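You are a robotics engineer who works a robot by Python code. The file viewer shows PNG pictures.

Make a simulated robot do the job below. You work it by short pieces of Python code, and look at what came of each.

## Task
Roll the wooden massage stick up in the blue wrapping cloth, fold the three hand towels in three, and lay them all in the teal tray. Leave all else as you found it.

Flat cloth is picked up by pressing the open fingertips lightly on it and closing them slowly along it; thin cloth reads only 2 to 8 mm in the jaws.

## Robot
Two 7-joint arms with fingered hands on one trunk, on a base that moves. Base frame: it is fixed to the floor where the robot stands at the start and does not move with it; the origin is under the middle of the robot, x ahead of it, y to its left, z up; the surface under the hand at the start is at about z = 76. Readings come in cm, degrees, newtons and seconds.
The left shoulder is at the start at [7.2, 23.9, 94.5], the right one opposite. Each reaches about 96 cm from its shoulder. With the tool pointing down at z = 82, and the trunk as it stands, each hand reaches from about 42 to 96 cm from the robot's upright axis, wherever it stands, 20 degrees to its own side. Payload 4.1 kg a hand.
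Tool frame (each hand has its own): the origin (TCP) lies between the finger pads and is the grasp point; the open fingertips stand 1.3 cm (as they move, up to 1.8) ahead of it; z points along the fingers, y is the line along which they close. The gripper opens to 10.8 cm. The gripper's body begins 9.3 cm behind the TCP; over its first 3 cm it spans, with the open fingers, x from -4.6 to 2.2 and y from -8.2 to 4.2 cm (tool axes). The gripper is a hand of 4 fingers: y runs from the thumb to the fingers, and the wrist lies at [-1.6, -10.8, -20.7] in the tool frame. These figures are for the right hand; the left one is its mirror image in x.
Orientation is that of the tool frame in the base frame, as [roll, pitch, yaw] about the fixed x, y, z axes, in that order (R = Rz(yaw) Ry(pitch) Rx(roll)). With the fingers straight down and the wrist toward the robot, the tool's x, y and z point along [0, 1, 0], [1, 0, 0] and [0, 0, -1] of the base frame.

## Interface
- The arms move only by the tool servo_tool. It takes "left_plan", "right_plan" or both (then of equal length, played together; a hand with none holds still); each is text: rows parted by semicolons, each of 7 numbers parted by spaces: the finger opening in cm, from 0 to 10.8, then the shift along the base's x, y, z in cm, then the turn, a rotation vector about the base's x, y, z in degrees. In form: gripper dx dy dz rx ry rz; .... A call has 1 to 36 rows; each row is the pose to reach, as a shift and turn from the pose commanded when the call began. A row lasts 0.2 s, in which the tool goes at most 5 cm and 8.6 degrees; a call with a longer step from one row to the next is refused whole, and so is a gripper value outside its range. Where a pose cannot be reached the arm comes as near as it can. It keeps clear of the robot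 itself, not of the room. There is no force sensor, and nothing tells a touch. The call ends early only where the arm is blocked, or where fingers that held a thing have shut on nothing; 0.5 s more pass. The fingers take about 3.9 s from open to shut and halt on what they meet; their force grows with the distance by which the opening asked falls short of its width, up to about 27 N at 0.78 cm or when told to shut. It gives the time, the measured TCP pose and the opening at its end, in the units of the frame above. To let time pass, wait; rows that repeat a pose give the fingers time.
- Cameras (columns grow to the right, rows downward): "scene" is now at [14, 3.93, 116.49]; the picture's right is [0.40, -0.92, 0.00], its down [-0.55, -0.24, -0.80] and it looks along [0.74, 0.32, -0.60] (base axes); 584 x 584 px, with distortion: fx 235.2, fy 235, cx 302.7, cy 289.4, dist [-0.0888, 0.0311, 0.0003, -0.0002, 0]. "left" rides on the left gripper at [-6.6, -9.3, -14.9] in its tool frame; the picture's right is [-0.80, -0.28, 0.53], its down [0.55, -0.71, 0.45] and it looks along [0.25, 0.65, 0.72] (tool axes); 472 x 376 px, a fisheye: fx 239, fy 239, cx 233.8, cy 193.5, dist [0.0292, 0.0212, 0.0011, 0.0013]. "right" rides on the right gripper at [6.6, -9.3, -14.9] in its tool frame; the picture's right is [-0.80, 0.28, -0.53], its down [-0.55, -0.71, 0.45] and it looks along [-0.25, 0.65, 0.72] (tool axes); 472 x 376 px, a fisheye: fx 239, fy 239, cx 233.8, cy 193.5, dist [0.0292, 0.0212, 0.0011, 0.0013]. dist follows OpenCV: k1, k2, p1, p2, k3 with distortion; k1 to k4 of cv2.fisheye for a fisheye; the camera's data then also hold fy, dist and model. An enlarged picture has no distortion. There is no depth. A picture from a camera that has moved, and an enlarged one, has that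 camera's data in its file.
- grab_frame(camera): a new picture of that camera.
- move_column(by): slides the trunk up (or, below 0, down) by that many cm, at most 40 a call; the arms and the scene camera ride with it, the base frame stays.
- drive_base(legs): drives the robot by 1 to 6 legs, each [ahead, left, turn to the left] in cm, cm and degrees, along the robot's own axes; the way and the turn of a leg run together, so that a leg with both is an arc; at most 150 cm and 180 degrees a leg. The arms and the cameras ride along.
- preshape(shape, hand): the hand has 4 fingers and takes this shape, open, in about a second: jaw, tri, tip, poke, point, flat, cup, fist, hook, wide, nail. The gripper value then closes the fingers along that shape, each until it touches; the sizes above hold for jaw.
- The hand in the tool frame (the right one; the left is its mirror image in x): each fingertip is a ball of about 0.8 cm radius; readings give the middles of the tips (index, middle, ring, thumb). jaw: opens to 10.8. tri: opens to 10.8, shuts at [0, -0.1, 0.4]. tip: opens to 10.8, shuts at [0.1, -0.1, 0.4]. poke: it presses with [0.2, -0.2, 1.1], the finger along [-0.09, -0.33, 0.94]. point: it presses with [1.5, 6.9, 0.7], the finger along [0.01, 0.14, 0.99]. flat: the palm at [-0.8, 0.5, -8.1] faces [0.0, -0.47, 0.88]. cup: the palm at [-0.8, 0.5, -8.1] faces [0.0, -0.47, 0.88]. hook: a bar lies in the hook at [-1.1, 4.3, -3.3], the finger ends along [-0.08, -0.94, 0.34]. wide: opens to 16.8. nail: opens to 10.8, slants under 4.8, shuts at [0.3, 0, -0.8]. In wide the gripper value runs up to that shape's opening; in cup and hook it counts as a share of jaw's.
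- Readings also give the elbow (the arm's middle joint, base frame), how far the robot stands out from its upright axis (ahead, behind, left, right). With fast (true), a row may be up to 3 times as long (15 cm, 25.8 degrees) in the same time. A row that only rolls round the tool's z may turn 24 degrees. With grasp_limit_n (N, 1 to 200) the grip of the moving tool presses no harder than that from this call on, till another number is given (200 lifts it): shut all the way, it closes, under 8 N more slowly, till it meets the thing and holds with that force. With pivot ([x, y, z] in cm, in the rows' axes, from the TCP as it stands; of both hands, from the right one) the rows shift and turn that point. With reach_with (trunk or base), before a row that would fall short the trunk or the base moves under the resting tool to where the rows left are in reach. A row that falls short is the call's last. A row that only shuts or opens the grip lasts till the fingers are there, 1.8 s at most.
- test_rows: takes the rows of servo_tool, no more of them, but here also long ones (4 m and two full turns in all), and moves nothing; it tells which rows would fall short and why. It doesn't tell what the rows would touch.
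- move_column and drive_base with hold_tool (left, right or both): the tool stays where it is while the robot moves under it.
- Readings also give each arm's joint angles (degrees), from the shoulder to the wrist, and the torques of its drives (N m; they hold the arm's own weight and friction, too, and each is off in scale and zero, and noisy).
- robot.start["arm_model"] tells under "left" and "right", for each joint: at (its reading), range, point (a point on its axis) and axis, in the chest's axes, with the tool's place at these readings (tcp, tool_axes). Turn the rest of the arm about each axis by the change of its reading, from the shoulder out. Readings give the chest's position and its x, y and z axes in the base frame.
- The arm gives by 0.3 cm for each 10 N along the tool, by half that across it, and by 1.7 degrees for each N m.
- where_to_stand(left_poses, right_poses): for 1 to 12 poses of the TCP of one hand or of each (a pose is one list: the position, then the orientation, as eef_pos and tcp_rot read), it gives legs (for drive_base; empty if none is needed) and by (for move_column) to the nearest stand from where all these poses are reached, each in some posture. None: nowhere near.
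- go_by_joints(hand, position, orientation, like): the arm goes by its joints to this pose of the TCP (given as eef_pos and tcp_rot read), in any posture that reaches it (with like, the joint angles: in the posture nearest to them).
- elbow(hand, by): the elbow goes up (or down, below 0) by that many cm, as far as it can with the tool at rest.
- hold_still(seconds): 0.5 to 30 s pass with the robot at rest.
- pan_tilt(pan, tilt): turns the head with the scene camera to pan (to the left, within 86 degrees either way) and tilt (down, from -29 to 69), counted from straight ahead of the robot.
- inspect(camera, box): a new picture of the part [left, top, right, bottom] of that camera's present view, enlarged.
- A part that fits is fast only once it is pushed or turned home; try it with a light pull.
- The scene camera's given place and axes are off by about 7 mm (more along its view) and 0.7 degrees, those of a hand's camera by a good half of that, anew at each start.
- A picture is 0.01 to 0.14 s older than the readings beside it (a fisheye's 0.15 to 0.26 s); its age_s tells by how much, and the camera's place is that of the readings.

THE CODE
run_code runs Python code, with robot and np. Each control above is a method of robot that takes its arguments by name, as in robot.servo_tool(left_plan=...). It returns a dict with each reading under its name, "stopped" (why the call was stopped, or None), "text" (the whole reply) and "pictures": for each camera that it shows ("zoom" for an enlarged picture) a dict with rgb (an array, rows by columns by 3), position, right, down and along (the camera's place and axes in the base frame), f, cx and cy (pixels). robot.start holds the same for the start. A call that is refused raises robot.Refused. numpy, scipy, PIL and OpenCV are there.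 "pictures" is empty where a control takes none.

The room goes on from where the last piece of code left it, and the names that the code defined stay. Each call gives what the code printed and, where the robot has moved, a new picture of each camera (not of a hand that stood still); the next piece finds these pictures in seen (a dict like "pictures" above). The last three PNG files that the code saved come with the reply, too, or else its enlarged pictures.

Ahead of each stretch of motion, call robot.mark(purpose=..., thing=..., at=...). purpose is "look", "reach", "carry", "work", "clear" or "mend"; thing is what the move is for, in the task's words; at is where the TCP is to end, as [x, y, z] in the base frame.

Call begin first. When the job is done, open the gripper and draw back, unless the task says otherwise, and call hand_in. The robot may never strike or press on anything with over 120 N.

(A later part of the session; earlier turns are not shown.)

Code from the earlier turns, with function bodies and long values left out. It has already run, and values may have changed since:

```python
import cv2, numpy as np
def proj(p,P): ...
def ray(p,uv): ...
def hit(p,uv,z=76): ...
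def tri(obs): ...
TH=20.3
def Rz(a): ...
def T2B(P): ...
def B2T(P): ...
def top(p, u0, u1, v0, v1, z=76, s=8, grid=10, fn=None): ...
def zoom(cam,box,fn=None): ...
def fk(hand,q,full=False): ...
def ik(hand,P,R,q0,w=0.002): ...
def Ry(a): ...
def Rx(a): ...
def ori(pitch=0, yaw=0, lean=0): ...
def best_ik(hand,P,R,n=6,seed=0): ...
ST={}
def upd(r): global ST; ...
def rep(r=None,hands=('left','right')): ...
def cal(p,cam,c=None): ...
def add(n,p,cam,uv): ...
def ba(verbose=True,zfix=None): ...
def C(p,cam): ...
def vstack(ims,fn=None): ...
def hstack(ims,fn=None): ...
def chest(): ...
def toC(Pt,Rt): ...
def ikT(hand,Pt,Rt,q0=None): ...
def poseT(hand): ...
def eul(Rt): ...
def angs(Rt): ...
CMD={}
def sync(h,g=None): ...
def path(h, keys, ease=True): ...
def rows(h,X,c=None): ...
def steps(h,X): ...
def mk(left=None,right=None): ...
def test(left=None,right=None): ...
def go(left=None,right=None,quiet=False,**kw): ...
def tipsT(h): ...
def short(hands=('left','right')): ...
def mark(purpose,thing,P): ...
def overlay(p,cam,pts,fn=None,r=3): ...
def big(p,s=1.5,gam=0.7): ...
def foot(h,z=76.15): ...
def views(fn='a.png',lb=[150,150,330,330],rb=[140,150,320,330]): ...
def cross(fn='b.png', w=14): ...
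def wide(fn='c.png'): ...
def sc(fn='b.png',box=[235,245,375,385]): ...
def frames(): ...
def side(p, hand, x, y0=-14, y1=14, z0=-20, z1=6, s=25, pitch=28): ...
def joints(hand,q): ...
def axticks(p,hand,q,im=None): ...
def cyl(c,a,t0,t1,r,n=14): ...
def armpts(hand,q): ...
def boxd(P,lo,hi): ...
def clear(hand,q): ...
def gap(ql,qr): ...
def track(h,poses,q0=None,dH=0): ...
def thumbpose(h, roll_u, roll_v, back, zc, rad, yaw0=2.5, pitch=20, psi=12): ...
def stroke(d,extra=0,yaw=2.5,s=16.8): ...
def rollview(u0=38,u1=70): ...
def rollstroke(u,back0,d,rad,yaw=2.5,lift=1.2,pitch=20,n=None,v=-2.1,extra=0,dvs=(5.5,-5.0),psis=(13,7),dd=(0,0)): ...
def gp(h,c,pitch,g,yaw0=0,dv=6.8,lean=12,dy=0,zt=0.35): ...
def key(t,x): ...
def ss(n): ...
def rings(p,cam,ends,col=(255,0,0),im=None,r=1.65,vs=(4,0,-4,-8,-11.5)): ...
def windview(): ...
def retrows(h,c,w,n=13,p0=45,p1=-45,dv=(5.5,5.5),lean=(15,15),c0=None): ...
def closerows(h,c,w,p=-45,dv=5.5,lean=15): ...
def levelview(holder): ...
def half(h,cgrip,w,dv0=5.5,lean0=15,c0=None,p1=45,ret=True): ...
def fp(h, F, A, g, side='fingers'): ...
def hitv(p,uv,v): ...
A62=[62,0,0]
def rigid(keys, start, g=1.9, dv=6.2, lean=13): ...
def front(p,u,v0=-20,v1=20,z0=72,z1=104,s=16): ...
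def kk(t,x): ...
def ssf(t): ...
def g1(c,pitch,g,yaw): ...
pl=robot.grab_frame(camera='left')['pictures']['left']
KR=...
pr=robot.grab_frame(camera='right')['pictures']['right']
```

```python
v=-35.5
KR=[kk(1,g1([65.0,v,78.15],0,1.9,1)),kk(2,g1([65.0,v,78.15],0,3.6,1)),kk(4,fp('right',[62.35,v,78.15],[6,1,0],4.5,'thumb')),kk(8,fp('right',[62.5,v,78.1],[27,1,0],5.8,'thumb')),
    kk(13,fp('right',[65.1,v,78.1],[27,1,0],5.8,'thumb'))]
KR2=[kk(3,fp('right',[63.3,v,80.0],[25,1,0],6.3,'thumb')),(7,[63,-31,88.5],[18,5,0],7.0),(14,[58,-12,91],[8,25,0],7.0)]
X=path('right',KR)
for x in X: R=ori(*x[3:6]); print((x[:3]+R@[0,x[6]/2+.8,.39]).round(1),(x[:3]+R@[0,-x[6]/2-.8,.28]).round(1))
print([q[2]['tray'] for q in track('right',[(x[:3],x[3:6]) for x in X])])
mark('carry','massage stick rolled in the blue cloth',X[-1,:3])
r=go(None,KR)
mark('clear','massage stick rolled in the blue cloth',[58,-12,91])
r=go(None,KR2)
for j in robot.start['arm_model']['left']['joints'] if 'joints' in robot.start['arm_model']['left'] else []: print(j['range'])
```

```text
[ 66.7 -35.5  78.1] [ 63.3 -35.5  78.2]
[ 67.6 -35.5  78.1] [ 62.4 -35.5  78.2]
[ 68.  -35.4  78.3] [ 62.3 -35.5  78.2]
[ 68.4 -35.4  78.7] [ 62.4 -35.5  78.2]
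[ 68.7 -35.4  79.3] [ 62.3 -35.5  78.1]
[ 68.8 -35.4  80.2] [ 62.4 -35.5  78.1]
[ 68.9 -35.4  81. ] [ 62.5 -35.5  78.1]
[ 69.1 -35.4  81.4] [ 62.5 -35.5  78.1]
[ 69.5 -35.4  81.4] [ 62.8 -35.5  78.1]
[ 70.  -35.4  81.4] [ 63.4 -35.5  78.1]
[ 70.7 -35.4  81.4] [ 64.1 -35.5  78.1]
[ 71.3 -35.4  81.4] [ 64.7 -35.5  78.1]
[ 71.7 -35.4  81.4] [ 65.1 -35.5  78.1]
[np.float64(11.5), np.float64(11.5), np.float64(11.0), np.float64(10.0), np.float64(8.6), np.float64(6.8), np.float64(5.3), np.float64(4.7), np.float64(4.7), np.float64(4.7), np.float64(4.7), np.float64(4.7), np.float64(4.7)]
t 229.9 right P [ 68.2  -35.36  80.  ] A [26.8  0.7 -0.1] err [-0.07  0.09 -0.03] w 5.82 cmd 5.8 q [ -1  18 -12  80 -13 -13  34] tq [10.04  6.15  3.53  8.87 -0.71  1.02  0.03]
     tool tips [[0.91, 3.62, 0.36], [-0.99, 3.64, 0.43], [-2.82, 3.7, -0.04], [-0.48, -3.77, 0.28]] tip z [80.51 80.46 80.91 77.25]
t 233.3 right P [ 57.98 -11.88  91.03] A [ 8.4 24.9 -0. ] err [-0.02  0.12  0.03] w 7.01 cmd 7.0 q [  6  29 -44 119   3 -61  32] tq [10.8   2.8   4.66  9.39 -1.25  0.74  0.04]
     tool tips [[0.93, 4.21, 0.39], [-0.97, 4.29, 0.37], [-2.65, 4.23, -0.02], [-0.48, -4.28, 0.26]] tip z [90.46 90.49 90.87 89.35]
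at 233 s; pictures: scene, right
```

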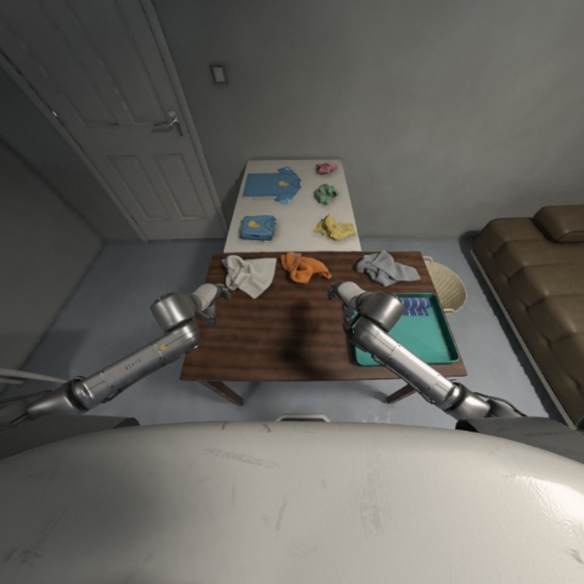

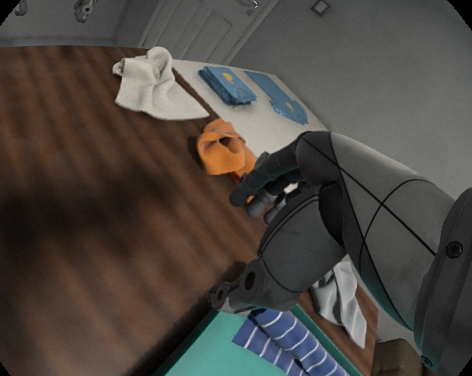

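```python
z=zoom('scene',[340,275,450,345],'a.png')
pl=robot.grab_frame(camera='left')['pictures']['left']; pr=robot.grab_frame(camera='right')['pictures']['right']
z2=zoom('scene',[215,245,285,310])
top(C(z2,'scene'),64,100,6,40,z=76.4,s=26,grid=2,fn='b.png')
hstack([top(C(pl,'left'),64,100,6,40,z=76.4,s=18,grid=2),top(C(pr,'right'),64,100,6,40,z=76.4,s=18,grid=2)],'c.png')
print(robot.start['arm_model']['left'])
```

```text
{'at': [4.6, 79.39, 28.86, 131.65, 79.83, -93.19, 37.02], 'range': [[-66.0, 170.0], [-23.0, 147.0], [-147.0, 147.0], [2.0, 144.0], [-164.0, 164.0], [-115.0, 115.0], [-172.0, 172.0]], 'point': [[6.69, 16.39, 0.08], [6.86, 23.75, 0.1], [7.3, 35.04, -1.97], [10.95, 61.59, -5.1], [19.14, 57.68, 1.17], [35.73, 49.35, 15.36], [39.07, 49.36, 10.99]], 'axis': [[0.001, -0.9548, -0.2973], [0.9965, -0.0238, 0.0799], [-0.038, -0.9828, 0.1807], [0.5459, -0.1718, -0.82], [-0.6001, 0.6028, -0.5259], [-0.4791, -0.7973, -0.3672], [-0.6062, -0.002, 0.7953]], 'slides': [False, False, False, False, False, False, False], 'tcp': [46.67, 47.78, -5.28], 'tool_axes': [[0.0003, 1.0, 0.0027], [1.0, -0.0003, 0.0055], [0.0055, 0.0027, -1.0]]}
at 233 s; pictures: a.png, b.png, c.png
```

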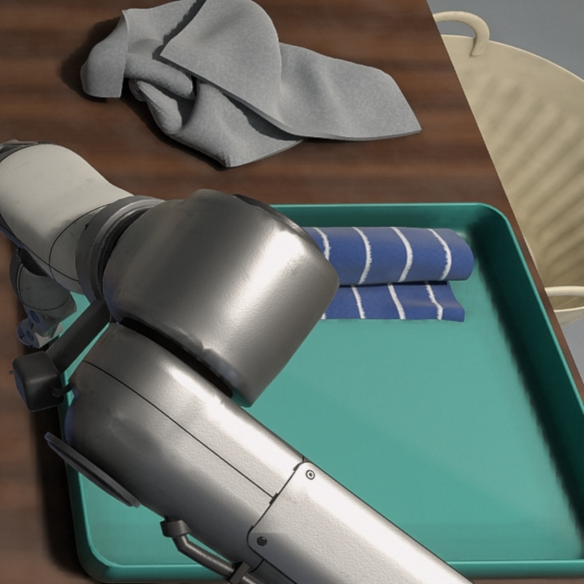

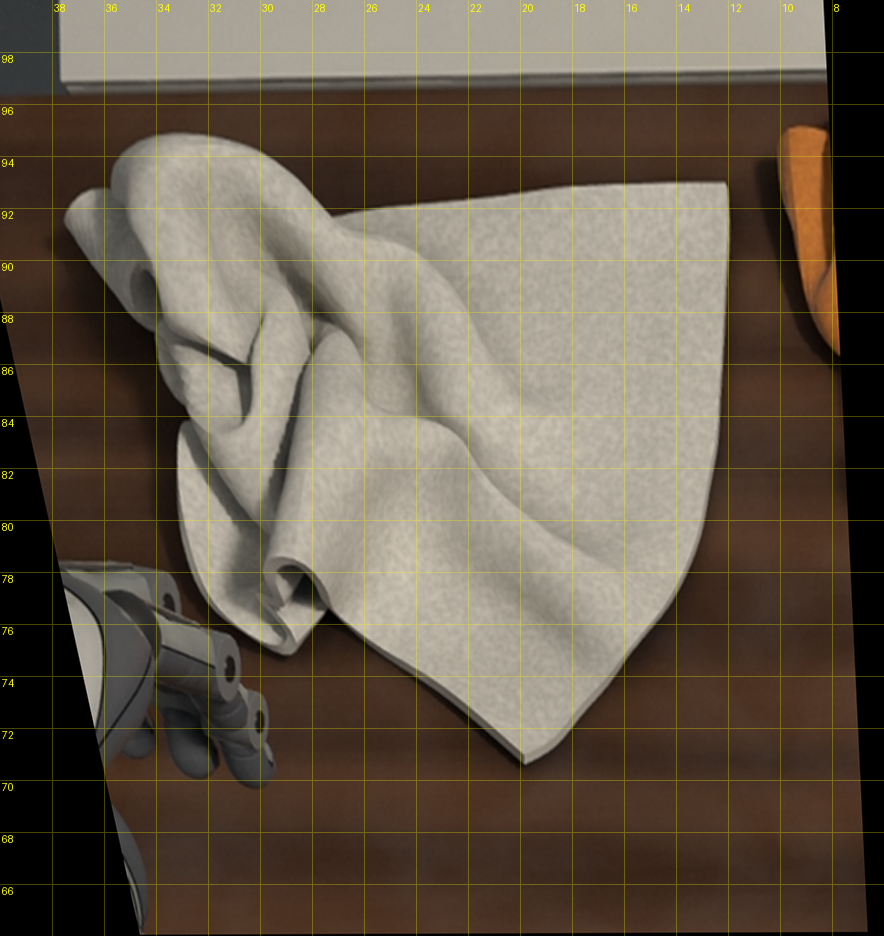

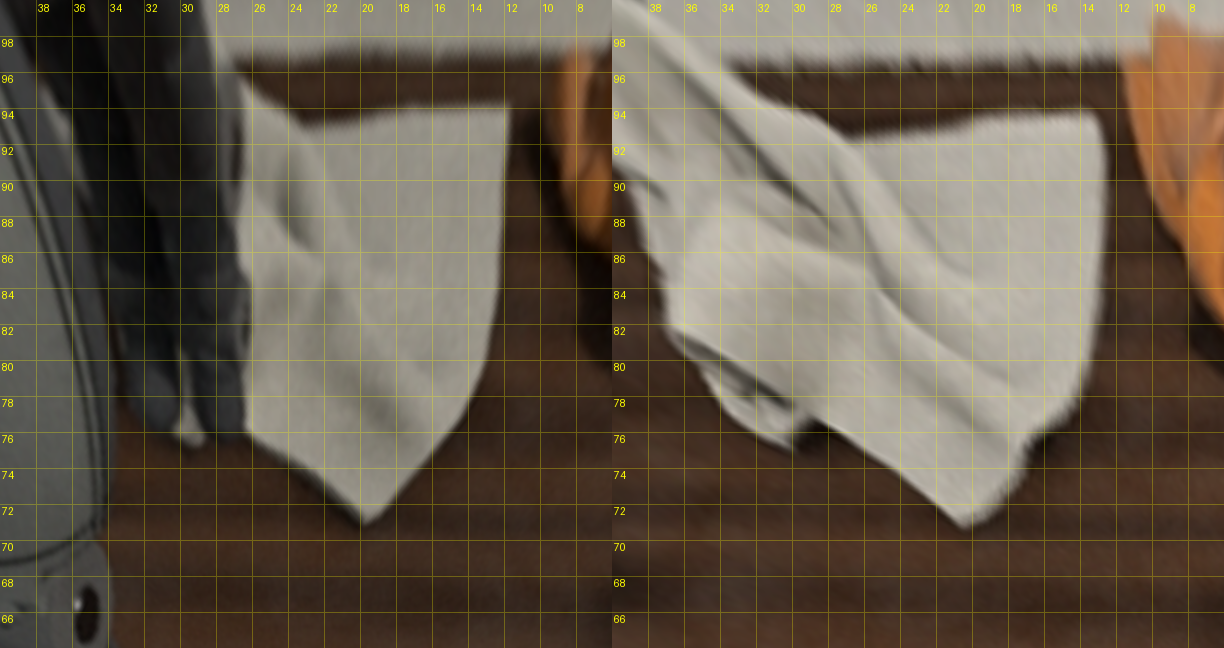

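```python
z=zoom('scene',[385,285,445,335],'a.png')
zr=zoom('right',[220,270,360,376],'b.png')
hstack([top(C(z,'scene'),54,76,-56,-30,z=76.5,s=24,grid=2),top(C(pr,'right'),54,76,-44,-16,z=76.5,s=24,grid=2)],'c.png')
```

```text
at 233 s; pictures: a.png, b.png, c.png
```

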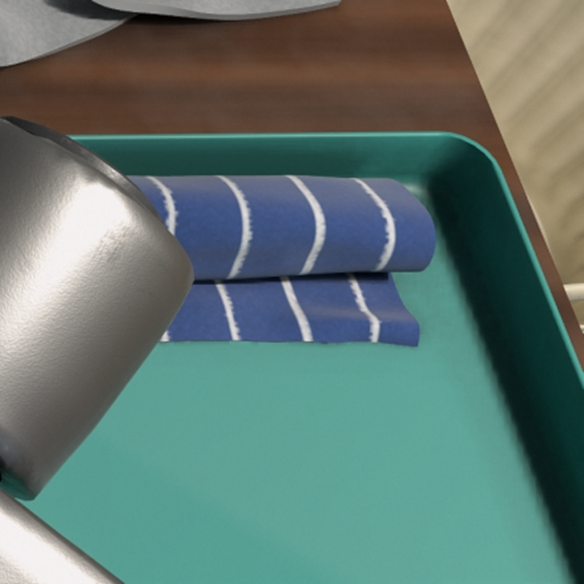

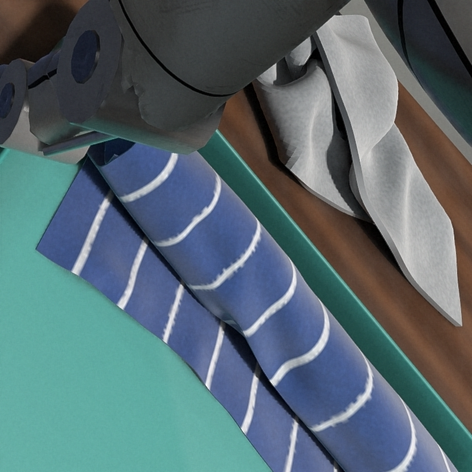

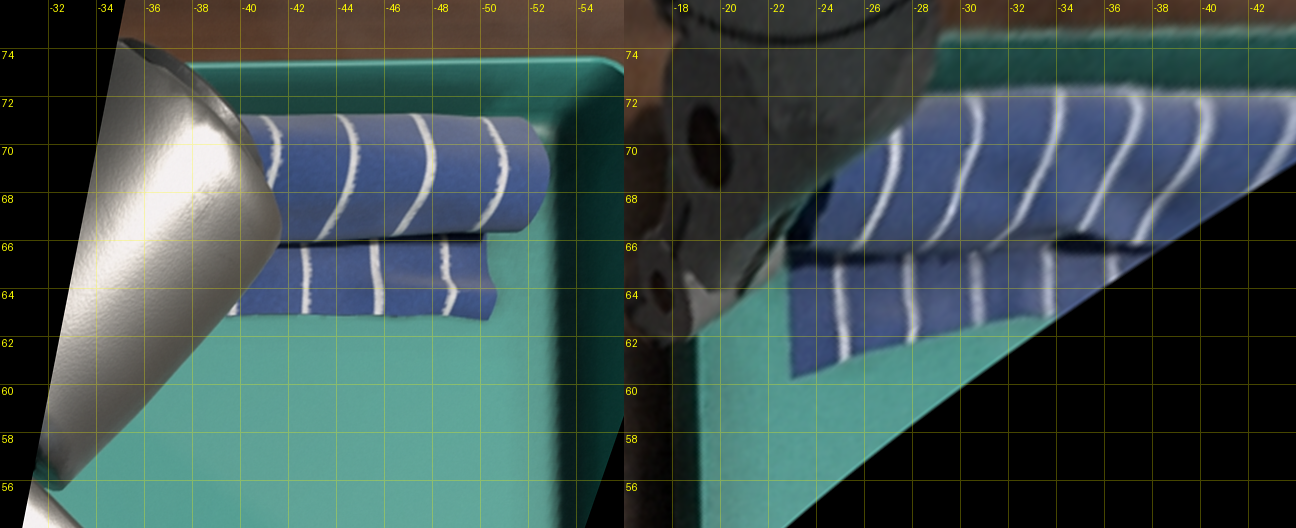

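```python
v=-35.9; uc=67.6
KR=[(7,[62.5,-30,87.5],[3,6,0],7.0),kk(11,fp('right',[uc+0.3,v,82.3],[0,1,0],7.0)),kk(14,fp('right',[uc+0.3,v,80.6],[0,1,0],7.0))]
hv=np.r_[73.0,20.3,82.0,0,5,0,7.0]
KL=[(7,[67,23,86.5],[2,0,0],7.0),kk(14,hv)]
test(KL,KR)
mark('mend','massage stick rolled in the blue cloth',[63.6,v,81])
r=go(KL,KR)
```

```text
rows 14 {'left': (np.float64(1.83), np.float64(1.84)), 'right': (np.float64(3.29), np.float64(3.47))}
every row is in reach
left fingertips at the last pose, as now bent (base frame): [[65.6, 45.4, 81.5], [64.9, 47.0, 81.6], [64.1, 48.7, 82.0], [57.4, 43.0, 81.7]]
right fingertips at the last pose, as now bent (base frame): [[75.7, -9.3, 80.6], [76.5, -11.0, 80.6], [77.1, -12.6, 81.0], [68.3, -13.7, 80.7]]
t 237.3 left P [72.98 20.27 82.  ] A [-0.   5.1 -0.1] err [-0.02 -0.03  0.  ] w 7.1 cmd 7.0 q [ 24  26 -45  81   4 -58  58] tq [17.25  4.87  5.15  7.15 -1.58  0.52  0.07]
     tool tips [[-0.94, 4.34, 0.54], [0.86, 4.34, 0.44], [2.73, 4.33, -0.01], [0.48, -4.22, 0.32]] tip z [80.66 80.76 81.21 80.88]
t 237.3 right P [ 63.59 -35.98  81.07] A [ 0.4  0.9 -0.3] err [-0.01 -0.    0.08] w 7.0 cmd 7.0 q [  4  36 -28  95  13 -49  35] tq [ 9.49  8.4   6.58  6.27 -0.91  0.33 -0.05]
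     tool tips [[0.87, 4.26, 0.4], [-1.0, 4.21, 0.44], [-2.65, 4.23, -0.02], [-0.48, -4.28, 0.26]] tip z [79.9  79.86 80.33 79.98]
at 237 s; pictures: scene, right, left
```

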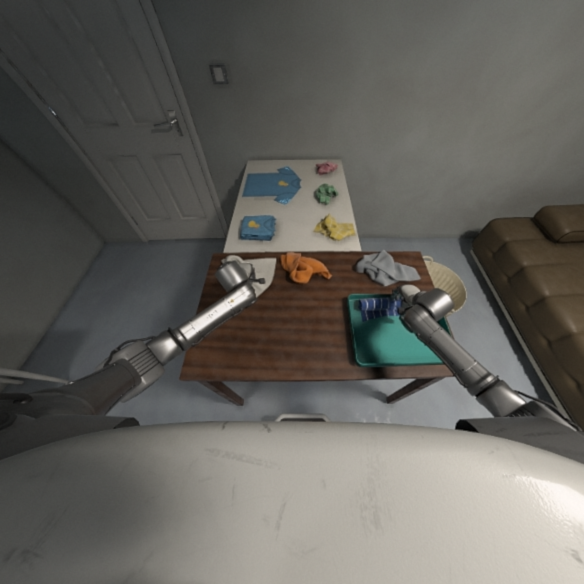

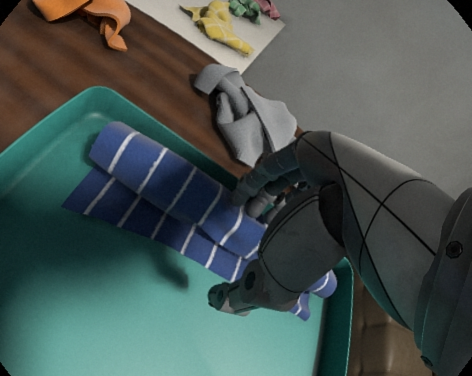

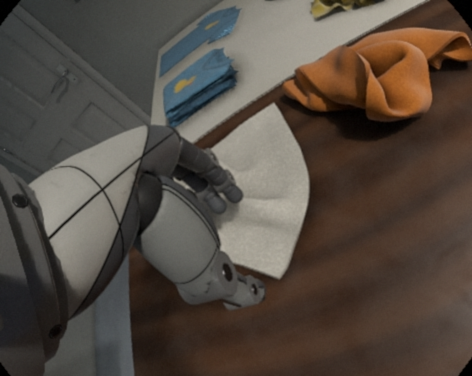

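```python
pr=robot.grab_frame(camera='right')['pictures']['right']
big(pr,2).save('b.png')
zr=zoom('right',[170,150,310,290],'a.png')
```

```text
at 237 s; pictures: b.png, a.png
```

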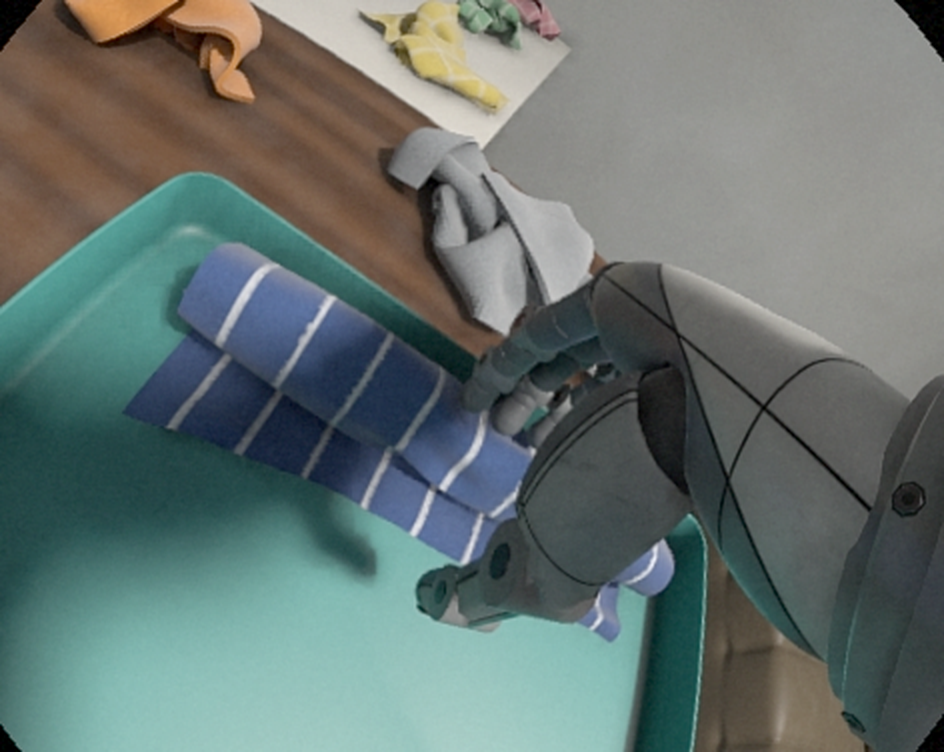

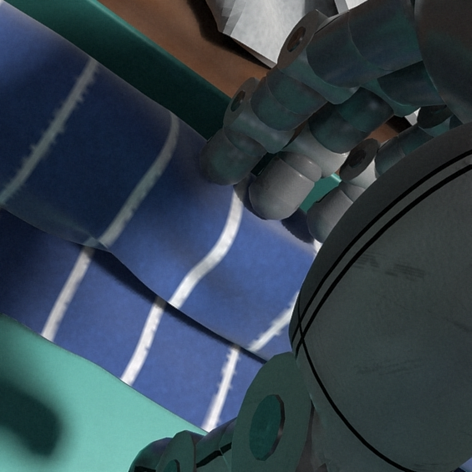

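```python
A=[0,1,0]
KR=[kk(1,fp('right',[67.75,v,80.5],A,7.0)),kk(4,fp('right',[66.5,v,80.55],A,7.0)),kk(7,fp('right',[65.17,v,80.28],A,7.0)),kk(10,fp('right',[63.9,v,79.98],A,7.0)),kk(12,fp('right',[63.1,v,79.7],A,7.0)),
    kk(14,fp('right',[62.0,v,81.2],A,7.0)),kk(17,fp('right',[61,v+1.5,86],[2,3,0],7.0))]
r=go(None,KR)
```

```text
t 241.2 right P [ 56.69 -34.62  86.18] A [ 2.   2.6 -0.1] err [-0.    0.01 -0.06] w 7.02 cmd 7.0 q [ -6  41 -26 113  10 -54  38] tq [ 8.43  9.89  6.2   8.14 -1.18  0.78 -0.04]
     tool tips [[0.82, 4.24, 0.4], [-1.0, 4.33, 0.38], [-2.65, 4.23, -0.02], [-0.48, -4.28, 0.26]] tip z [85.13 85.15 85.55 84.97]
at 241 s; pictures: scene, right
```

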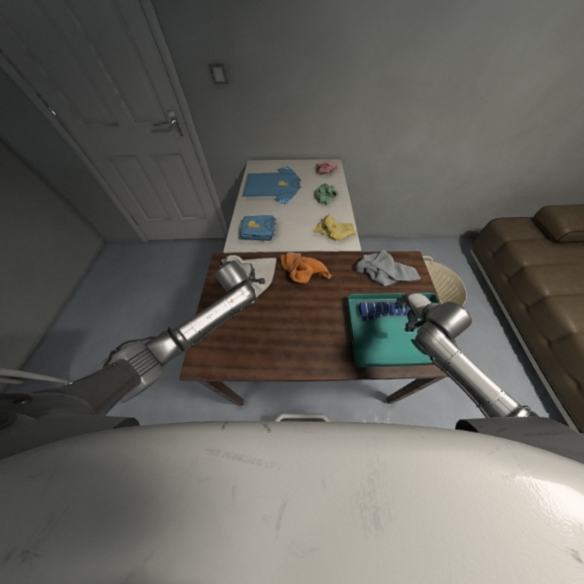

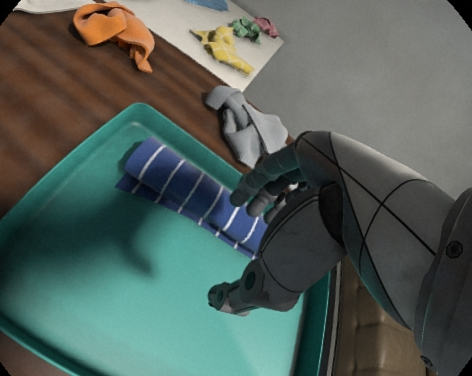

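```python
pr=robot.grab_frame(camera='right')['pictures']['right']
big(pr,2).save('b.png')
z=zoom('scene',[345,280,445,340],'a.png')
hstack([top(C(z,'scene'),54,76,-56,-16,z=76.5,s=18,grid=2),top(C(pr,'right'),54,76,-56,-16,z=76.5,s=18,grid=2)],'c.png')
```

```text
at 241 s; pictures: b.png, a.png, c.png
```

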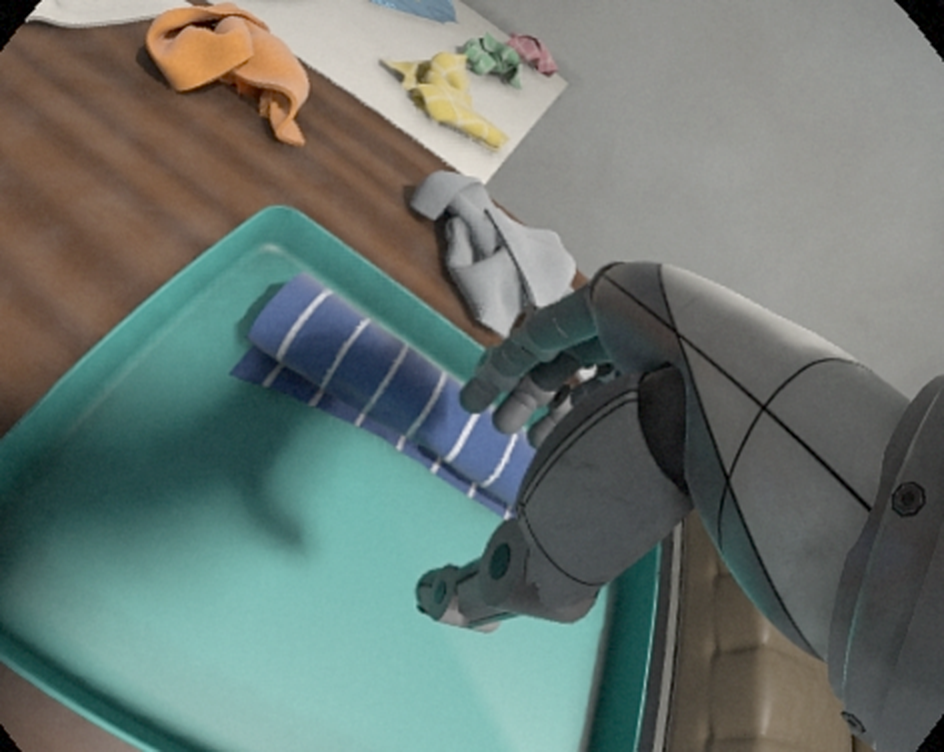

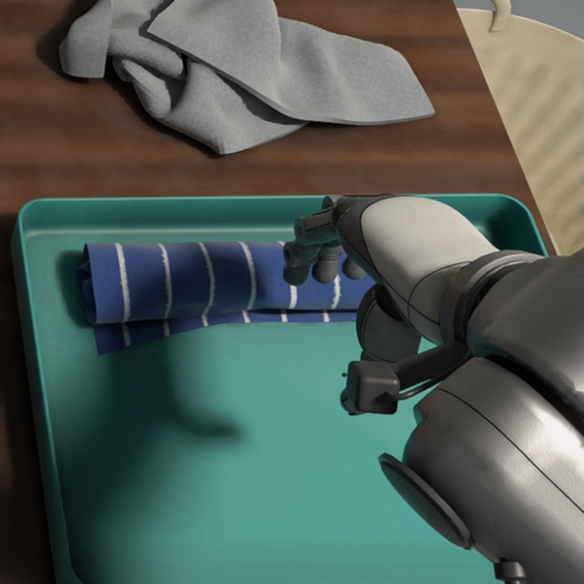

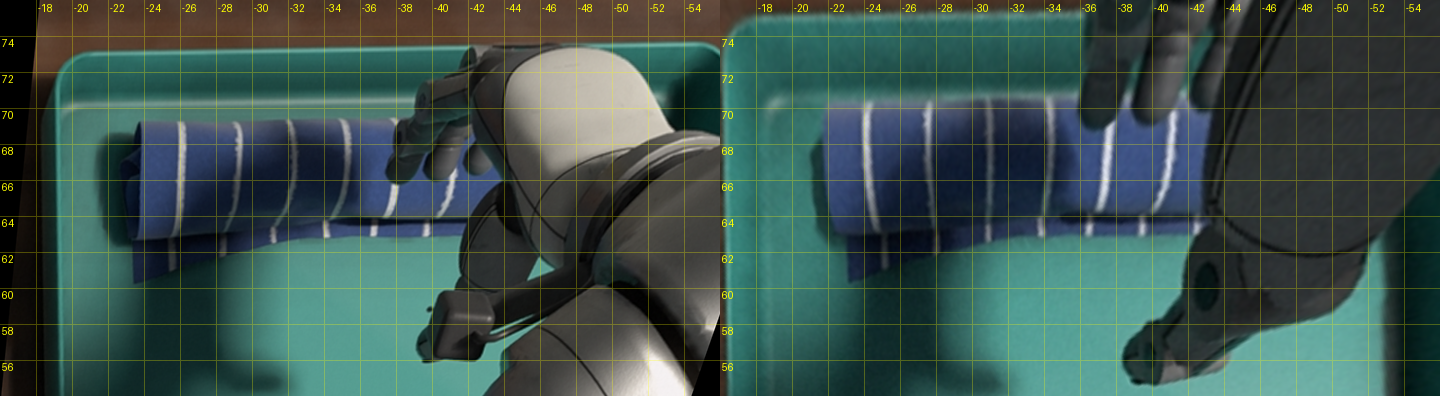

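```python
print(ST['robot x, y, heading'],ST['chest position'],ST['trunk travel left (down, up)'])
def pose6(x): return list(np.round(T2B(np.array(x[:3])),2))+list(np.round(eul(ori(*x[3:6])),2))
print(pose6(CMD['left']),ST['left_eef_pos'],ST['left_tcp_rot'])
```

```text
[6.4, 2.44, 20.2] [6.96, 2.5, 138.26] [-89.0, 5.0]
[np.float64(61.42), np.float64(44.37), np.float64(82.0), np.float64(180.0), np.float64(0.0), np.float64(115.3)] [61.34, 44.32, 82.02] [-180.0, 0.0, 115.4]
at 241 s; pictures: none, as the robot has not moved
```

```python
def survey(base,zc,seq,hd=0,verbose=True):
    # base: (u,v) of the robot, zc: chest height, hd: heading in the table frame
    c0=list(ST['chest position']); a0=ST['chest axes']
    bp=T2B(np.array([base[0],base[1],0.]))+Rz(TH+hd)@[0.55,-0.15,0]
    ST['chest position']=[bp[0],bp[1],zc]
    if hd: ST['chest axes']=(Rz(hd)@np.array(a0).T).T.tolist()
    out={}
    try:
        for h in seq:
            q=np.array([5,30,-50,100,-20,-60,65.]); 
            for nm,x in seq[h]:
                q,e=ik(h,*toC(np.array(x[:3]),ori(*x[3:6])),q); c=clear(h,q)
                out[h,nm]=(q,e,c)
                if verbose: print(h[0],nm.ljust(8),q.round(),'e',round(e,1),'tab',c['table'],'tray',c['tray'],'W',c['W'])
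    finally:
        ST['chest position']=c0; ST['chest axes']=a0
    return out
def seqfor(vc,L=30,d=10.5):
    S={}
    for h,s in (('left',1),('right',-1)):
        v=vc+s*d
        S[h]=[('press',np.r_[38.6,v,74,38,0,0]),('scoop',np.r_[37.4,v,76.7,62,0,0]),('up',np.r_[42,v,92,45,0,0]),('hang',np.r_[36,v,78+L,30,0,0]),('low',np.r_[38,v,64+L,25,0,0]),('lay',np.r_[35+L,v,80,-10,0,0]),('fold',np.r_[36+L/3,v,78.5,25,0,0]),
              ('foldC',np.r_[35+2*L/3,v,79,-25,0,0]),('scoop2',np.r_[38.4,v,76.7,62,0,0]),('carry',np.r_[45,v-20,90,50,0,0]),('tray1',np.r_[56,-36+s*d*0.85,79.5,35,0,0]),('tray2',np.r_[47,-36+s*d*0.85,81,35,0,0])]
    return S
print(ST['chest axes'])
survey((-5,-14),134,seqfor(0));
```

```text
[[0.9381, 0.3463, -0.0029], [-0.3463, 0.9381, 0.0006], [0.0029, 0.0004, 1.0]]
l press    [  2.  45. -71.  85. -78. -59. 135.] e 0.0 tab 17.9 tray 33.2 W [17.3 12.1 83.7]
l scoop    [  3.  39. -74.  70. -98. -81. 150.] e 0.0 tab 19.4 tray 35.3 W [14.  12.1 76.9]
l up       [  9.  58. -74. 114. -67. -69. 119.] e 0.0 tab 20.4 tray 38.0 W [19.7 12.1 99. ]
l hang     [ -7.  64. -51. 141. -48. -62.  93.] e 6.2 tab 33.1 tray 45.3 W [ 17.1  14.2 113.7]
l low      [ -4.  57. -57. 133. -39. -64.  88.] e 0.0 tab 29.1 tray 40.8 W [ 19.4  12.1 108.2]
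l lay      [ 37.  34. -54.  74.  31. -57.  48.] e 0.0 tab 18.6 tray 26.5 W [ 57.9  12.1 102.3]
l fold     [-14.  16. -23.  98. -36. -26.  53.] e 0.0 tab 13.3 tray 27.0 W [27.4 12.1 92.7]
l foldC    [ 22.  15. -19.  81.  17. -86.  22.] e 0.0 tab 18.4 tray 26.4 W [ 53.9  12.1 102.3]
l scoop2   [-25.   2. -14.  82.   9.  41. -10.] e 0.0 tab 18.9 tray 30.7 W [15.  12.1 76.9]
l carry    [  -9.   14.  -43.  119.  112.   46. -112.] e 0.0 tab 18.5 tray 20.9 W [22.2 -7.9 95. ]
l tray1    [  14.  -12.  -38.   74.  116.   47. -109.] e 0.0 tab 8.1 tray 6.4 W [ 35.3 -25.5  90.3]
l tray2    [   2.   -9.  -46.   89.  114.   52. -114.] e 0.0 tab 13.7 tray 14.9 W [ 26.3 -25.5  91.8]
r press    [  9.  10. -79.  70. -71. -71. 115.] e 0.0 tab 18.0 tray 21.9 W [ 17.3 -12.1  83.6]
r scoop    [ 11.   6. -86.  53. -89. -88. 133.] e 0.0 tab 19.1 tray 23.3 W [ 14.1 -12.1  76.8]
r up       [ 17.  16. -81.  99. -64. -84.  94.] e 0.0 tab 19.8 tray 22.3 W [ 19.7 -12.1  99. ]
r hang     [  21.    4.  -77.  129.  -49. -110.   58.] e 0.0 tab 23.6 tray 24.3 W [ 16.3 -12.1 120.5]
r low      [ 15.  12. -77. 114. -45. -93.  75.] e 0.0 tab 25.2 tray 26.4 W [ 19.4 -12.1 108.2]
r lay      [ 46.  -0. -52.  51.  14. -63.  57.] e 0.0 tab 18.2 tray 16.3 W [ 57.9 -12.1 102.2]
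r fold     [ 17.  12. -75.  83. -45. -70.  96.] e 0.0 tab 13.4 tray 15.7 W [ 27.4 -12.1  92.7]
r foldC    [ 39.   1. -49.  65.  20. -81.  54.] e 0.0 tab 20.0 tray 16.3 W [ 53.9 -12.1 102.3]
r scoop2   [  20.    5. -102.   53.  -71.  -97.  134.] e 0.0 tab 17.9 tray 21.5 W [ 15.1 -12.1  76.8]
r carry    [ 30.  46. -99. 105. -60. -89. 123.] e 0.0 tab 15.6 tray 17.6 W [ 22.2 -32.1  95. ]
r tray1    [ 36.  53. -98.  81. -52. -57. 145.] e 0.0 tab 5.9 tray 6.1 W [ 35.3 -46.5  90.2]
r tray2    [ 31.  59. -99.  95. -55. -66. 141.] e 0.0 tab 12.9 tray 15.0 W [ 26.3 -46.5  91.7]
at 241 s; pictures: none, as the robot has not moved
```

```python
A=[0,42,0]
KL=[kk(6,fp('left',[74.8,20.4,79.0],A,6.0)),kk(9,fp('left',[74.8,20.4,77.02],A,6.0)),kk(10,fp('left',[74.5,20.4,77.02],A,6.0)),kk(17,fp('left',[64,21.5,77.02],[0,36,0],6.0)),kk(24,fp('left',[53,20,77.02],[0,22,0],6.0))]
KR=[(10,[55,-24,90],[3,20,0],6.5),(24,[57,-10,88],[2,40,0],6.0)]
test(KL,KR)
X=path('left',KL); print([q[0].round().tolist() for q in track('left',[(x[:3],x[3:6]) for x in X])][8])
```

```text
rows 24 {'left': (np.float64(2.01), np.float64(8.48)), 'right': (np.float64(1.4), np.float64(2.09))}
every row is in reach
left fingertips at the last pose, as now bent (base frame): [[43.7, 36.8, 76.9], [42.5, 38.1, 77.0], [41.2, 39.5, 77.4], [36.5, 32.1, 77.1]]
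right fingertips at the last pose, as now bent (base frame): [[58.3, 14.5, 87.8], [59.9, 13.7, 87.8], [61.4, 12.8, 88.2], [55.2, 6.5, 87.6]]
[25.0, 9.0, -41.0, 63.0, -14.0, -73.0, 90.0]
at 241 s; pictures: scene
```

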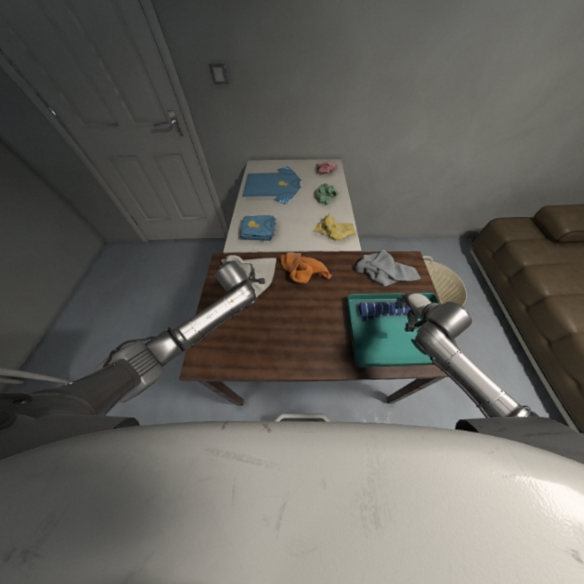

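```python
mark('work','cream hand towel',[49.5,18.6,77.4])
r=go(KL,KR)
```

```text
t 246.4 left P [49.47 18.55 77.53] A [ 0.4 22.1  0. ] err [-0.01 -0.03  0.12] w 6.09 cmd 6.0 q [ -4  25 -51 103 -25 -73  82] tq [ 5.1   2.42  2.24  7.88 -1.07  0.13 -0.02]
     tool tips [[-0.81, 3.78, 0.37], [1.0, 3.8, 0.39], [2.78, 3.77, -0.1], [0.36, -3.81, 0.35]] tip z [76.39 76.37 76.86 76.35]
t 246.4 right P [56.93 -9.95 88.01] A [ 2.1 39.7  0.2] err [-0.07  0.05  0.01] w 6.1 cmd 6.0 q [ 12  33 -49 115  18 -59  21] tq [11.6   4.55  6.06  9.26 -1.16  0.92  0.13]
     tool tips [[0.92, 3.78, 0.45], [-0.94, 3.79, 0.36], [-2.72, 3.92, 0.01], [-0.39, -3.82, 0.31]] tip z [86.9  86.99 87.33 86.76]
at 246 s; pictures: scene, right, left
```

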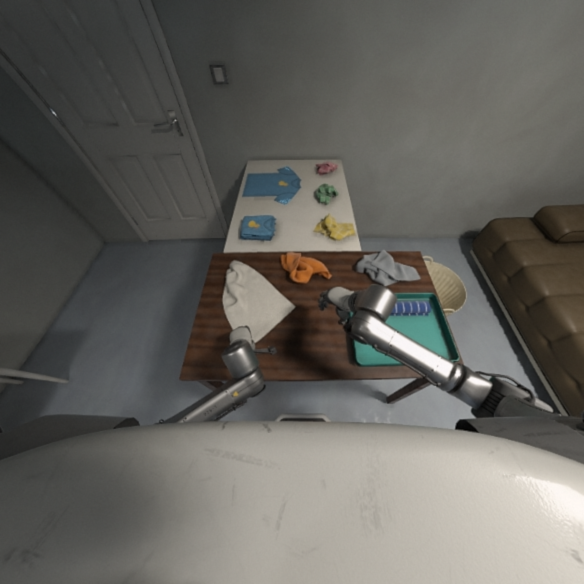

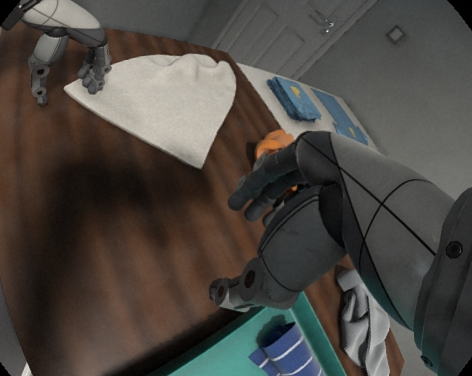

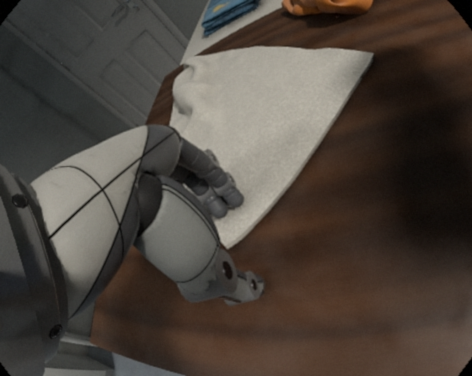

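```python
z=zoom('scene',[215,260,345,390])
pl=robot.grab_frame(camera='left')['pictures']['left']; pr=robot.grab_frame(camera='right')['pictures']['right']
hstack([big(pl),big(pr)],'b.png')
top(C(z,'scene'),40,90,-12,42,z=76.4,s=18,grid=5,fn='c.png')
top(C(pr,'right'),40,90,-12,42,z=76.4,s=18,grid=5,fn='a.png')
```

```text
at 246 s; pictures: b.png, c.png, a.png
```

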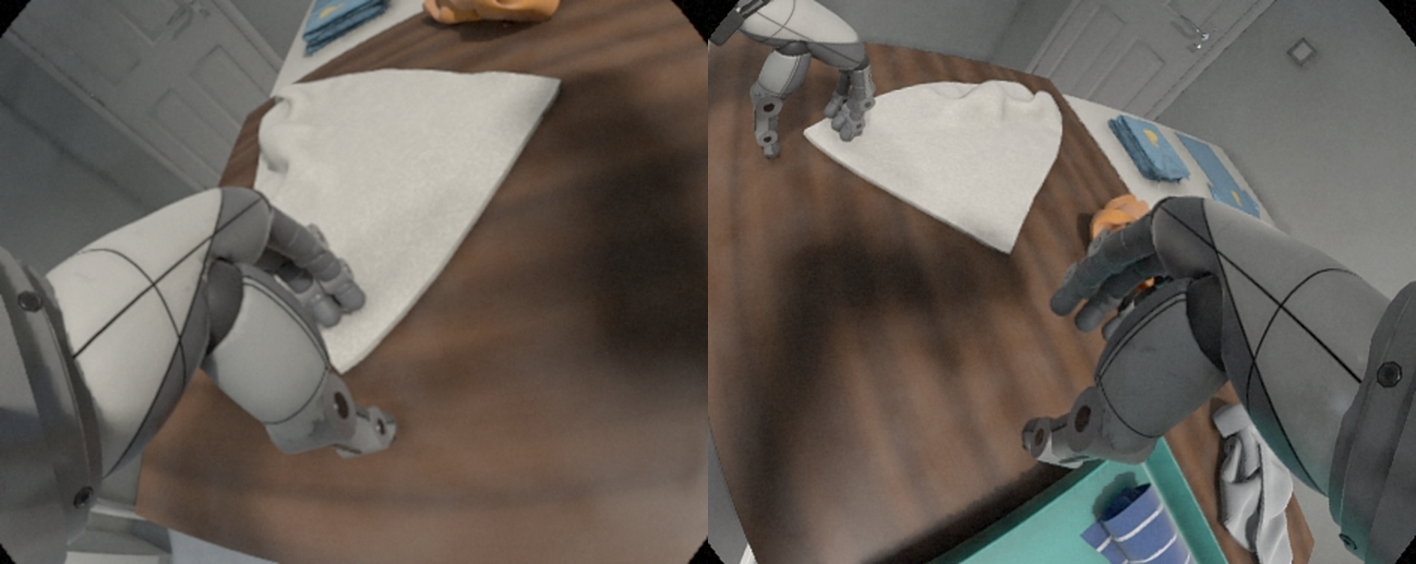

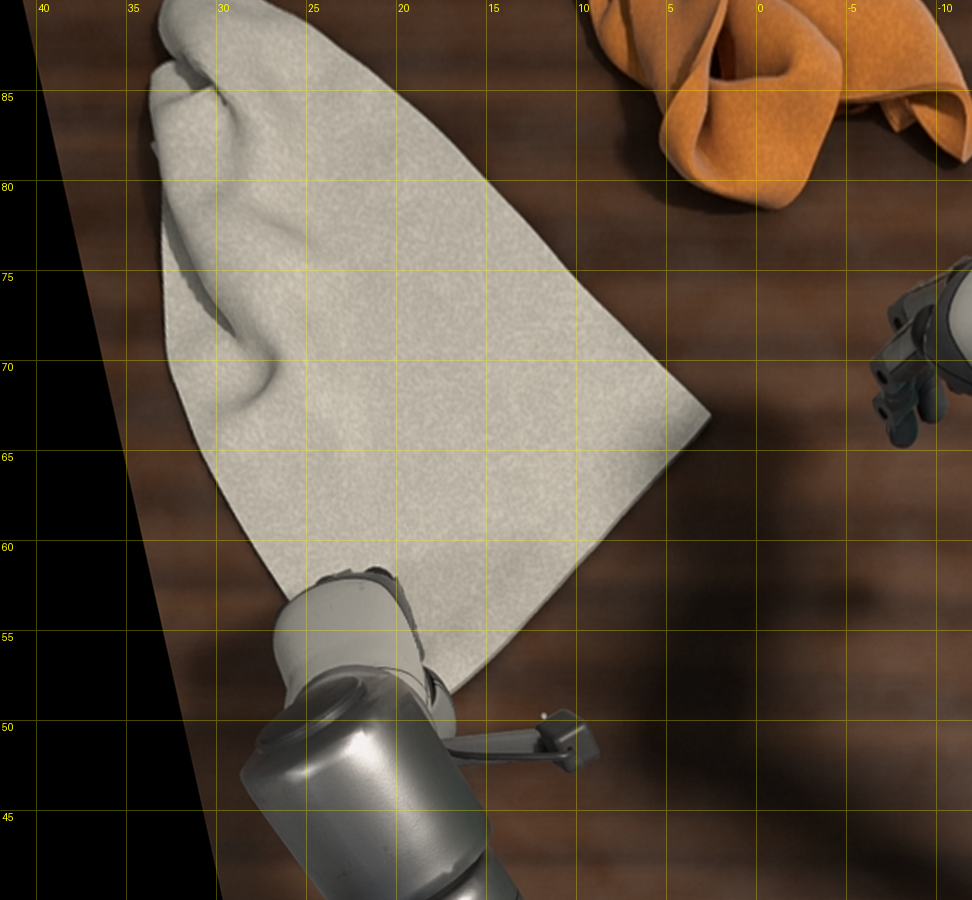

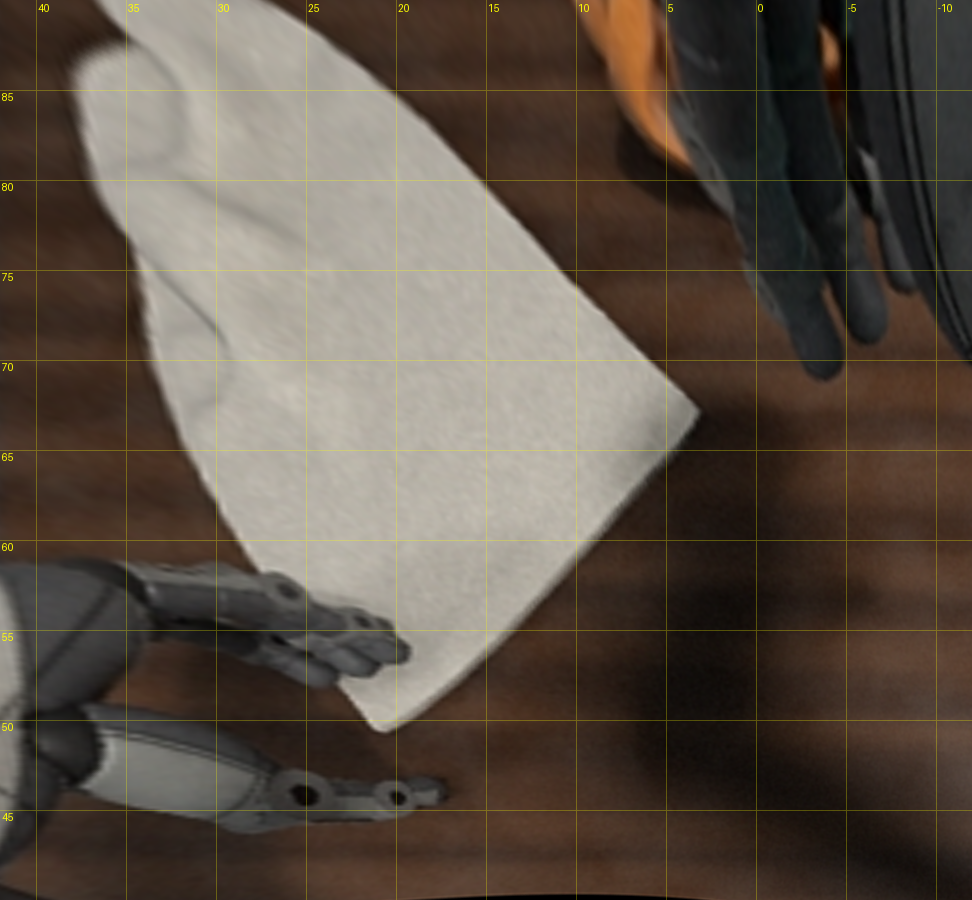

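```python
def rimu(v): return 38.6-(v-8)*0.0143
def drag2(F0,yaw0,vc,n=18,z0=77.02,z1=76.85,g0=6.0,g1=7.5,stretch=0.2,uend=0.2):
    # both hands' fingertips slide an edge to the rim; the hands pitch up once the thumbs are past it
    L0,R0_=np.array(F0['left'],float),np.array(F0['right'],float)
    c0=(L0+R0_)/2; d0=np.linalg.norm(L0-R0_); a0=np.degrees(np.arctan2(-(L0-R0_)[0],(L0-R0_)[1]))
    c1=np.array([rimu(vc)+uend,vc]); out={'left':[],'right':[]}
    for i in range(1,n+1):
        t=i/n; s=0.35*t+0.65*ssf(t); sa=min(1,s*1.25); sa=0.5*sa+0.5*ssf(sa)
        c=c0+(c1-c0)*s; a=a0+(0.8-a0)*sa; d=d0+stretch*sa
        for h,sg in (('left',1),('right',-1)):
            F=c+sg*d/2*np.array([-np.sin(np.radians(a)),np.cos(np.radians(a))])
            out[h].append([F[0],F[1],yaw0[h]*(1-sa),g0+(g1-g0)*s])
    X={}
    for h in out:
        Y=np.array(out[h]); p=np.zeros(n)
        for i in range(n):
            # largest pitch that keeps the thumb tip 1.3 cm off the table
            for pp in np.arange(0,38.1,0.5):
                x=fp(h,[Y[i,0],Y[i,1],z0],[pp,Y[i,2],0],Y[i,3]); T=x[:3]+ori(*x[3:6])@[0,-Y[i,3]/2-.8,.28]
                if T[0]<rimu(T[1])-1.5: p[i]=pp
                elif pp>0: break
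        for i in range(n): p[i]=min(p[i],(p[i-1] if i else 0)+6.5)
        X[h]=np.array([fp(h,[Y[i,0],Y[i,1],z0+(z1-z0)*p[i]/38],[p[i],Y[i,2],0],Y[i,3]) for i in range(n)])
    return X
F0={'left':[53,20],'right':[67.2,6.7]}
A=[0,40,0]
KR=[kk(6,fp('right',[67.2,6.7,80.0],A,6.0)),kk(9,fp('right',[67.2,6.7,77.02],A,6.0))]
X0=path('right',KR); L0=np.repeat(CMD['left'][None],len(X0),0)
D=drag2(F0,{'left':22,'right':40},11,n=22)
XL=np.vstack([L0,D['left']]); XR=np.vstack([X0,D['right']])
def camd(XL,XR): return np.array([np.linalg.norm(a[:3]+ori(*a[3:6])@[-6.6,-9.3,-14.9]-b[:3]-ori(*b[3:6])@[6.6,-9.3,-14.9]) for a,b in zip(XL,XR)]).round(1)
print(camd(XL,XR)); print(D['left'].round(1)[-8:]); print(D['right'].round(1)[-8:])
def scoopkeys(h,v,t0=0,dz=0,du=0):
    ue=rimu(v)
    return [kk(t0+3,fp(h,[ue+0.3,v,77.4+dz],[46,0,0],7.2)),kk(t0+7,fp(h,[ue+0.6,v,77.5+dz],A62,5.6)),kk(t0+11,fp(h,[ue-1.05,v,72.6+dz*0.5],A62,4.0+dz*0.5,'thumb')),
          kk(t0+15,fp(h,[ue-1.15,v,74.8],A62,2.2+dz,'thumb')),kk(t0+20,fp(h,[ue-1.4+du,v,75.9],A62,0,'thumb'))]
sv={h:CMD[h].copy() for h in CMD}
XL2=np.vstack([XL[::2],np.array([np.r_[k[1],k[2],k[3]] for k in scoopkeys('left',20.8)])]); XR2=np.vstack([XR[::2],np.array([np.r_[k[1],k[2],k[3]] for k in scoopkeys('right',1.2)])])
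test(XL2,XR2)
```

```text
[20.9 18.1 15.3 13.2 12.  11.5 11.3 11.1 11.1 11.1 11.  10.8 10.6 10.4 10.1  9.7  9.3  8.9  8.5  8.   7.6  7.9  8.7  8.4  8.1  8.1  7.8  6.8  6.5  6.5  6.5]
[[39.7 21.4 75.8 19.5  1.1  0.   7.1]
 [39.  21.3 75.3 26.   0.2  0.   7.2]
 [38.2 21.2 74.8 32.5  0.   0.   7.3]
 [37.4 21.1 74.4 38.   0.   0.   7.3]
 [36.6 21.  74.4 38.   0.   0.   7.4]
 [35.8 20.9 74.4 38.   0.   0.   7.4]
 [35.2 20.9 74.4 38.   0.   0.   7.5]
 [34.8 20.8 74.4 38.   0.   0.   7.5]]
[[40.6  1.7 76.9  6.5  2.1  0.   7.1]
 [39.2  1.7 76.4 13.   0.4  0.   7.2]
 [38.1  1.6 75.8 19.5  0.   0.   7.3]
 [37.3  1.5 75.3 26.   0.   0.   7.3]
 [36.6  1.4 74.8 32.5  0.   0.   7.4]
 [36.1  1.3 74.4 38.   0.   0.   7.4]
 [35.5  1.2 74.4 38.   0.   0.   7.5]
 [35.1  1.2 74.4 38.   0.   0.   7.5]]
rows 21 {'left': (np.float64(1.83), np.float64(16.0)), 'right': (np.float64(7.37), np.float64(16.0))}
every row is in reach
left fingertips at the last pose, as now bent (base frame): [[29.8, 32.4, 79.9], [29.2, 34.1, 79.9], [28.3, 35.6, 80.1], [26.0, 32.2, 73.2]]
right fingertips at the last pose, as now bent (base frame): [[36.4, 15.6, 79.9], [37.0, 13.9, 79.9], [37.3, 12.2, 80.2], [33.4, 13.3, 73.3]]
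at 246 s; pictures: scene
```

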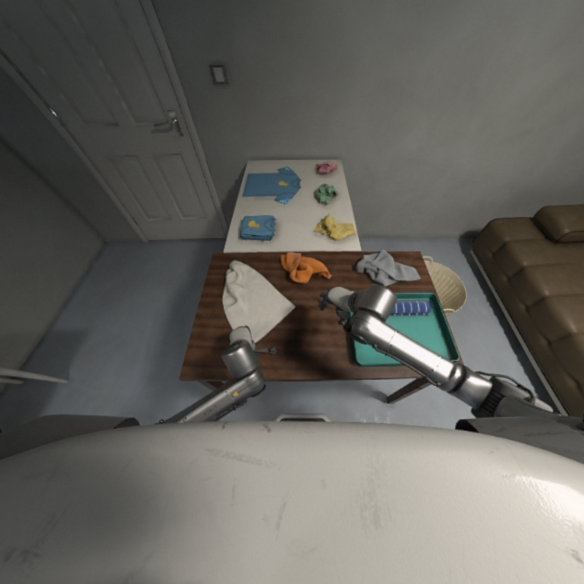

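```python
D=drag2(F0,{'left':22,'right':40},11,n=22,z0=77.0,z1=76.72)
XL=np.vstack([L0,D['left']]); XR=np.vstack([X0,D['right']])
mark('work','cream hand towel',[35,11,74.3])
r=go(XL,XR)
```

```text
t 253.1 left P [34.69 20.91 74.46] A [38.4  0.3 -0.2] err [-0.1   0.09  0.23] w 7.85 cmd 7.5 q [ -21   35  -56   80 -106  -57  141] tq [-6.16  6.24 -0.55  3.87  0.04  0.37  0.03]
     tool tips [[-0.84, 4.7, 0.52], [1.0, 4.72, 0.44], [2.89, 4.56, -0.03], [0.47, -4.52, 0.31]] tip z [76.17 76.24 76.51 70.61]
t 253.1 right P [35.01  1.37 74.46] A [38.6 -0.1 -0.2] err [-0.06  0.2   0.23] w 7.67 cmd 7.5 q [-14  10 -70  67 -99 -68 124] tq [-2.91 -1.34 -1.07  4.79  0.11  0.2  -0.01]
     tool tips [[0.94, 4.63, 0.42], [-1.01, 4.57, 0.42], [-2.65, 4.47, -0.01], [-0.49, -4.49, 0.31]] tip z [76.22 76.19 76.47 70.62]
at 253 s; pictures: scene, right, left
```

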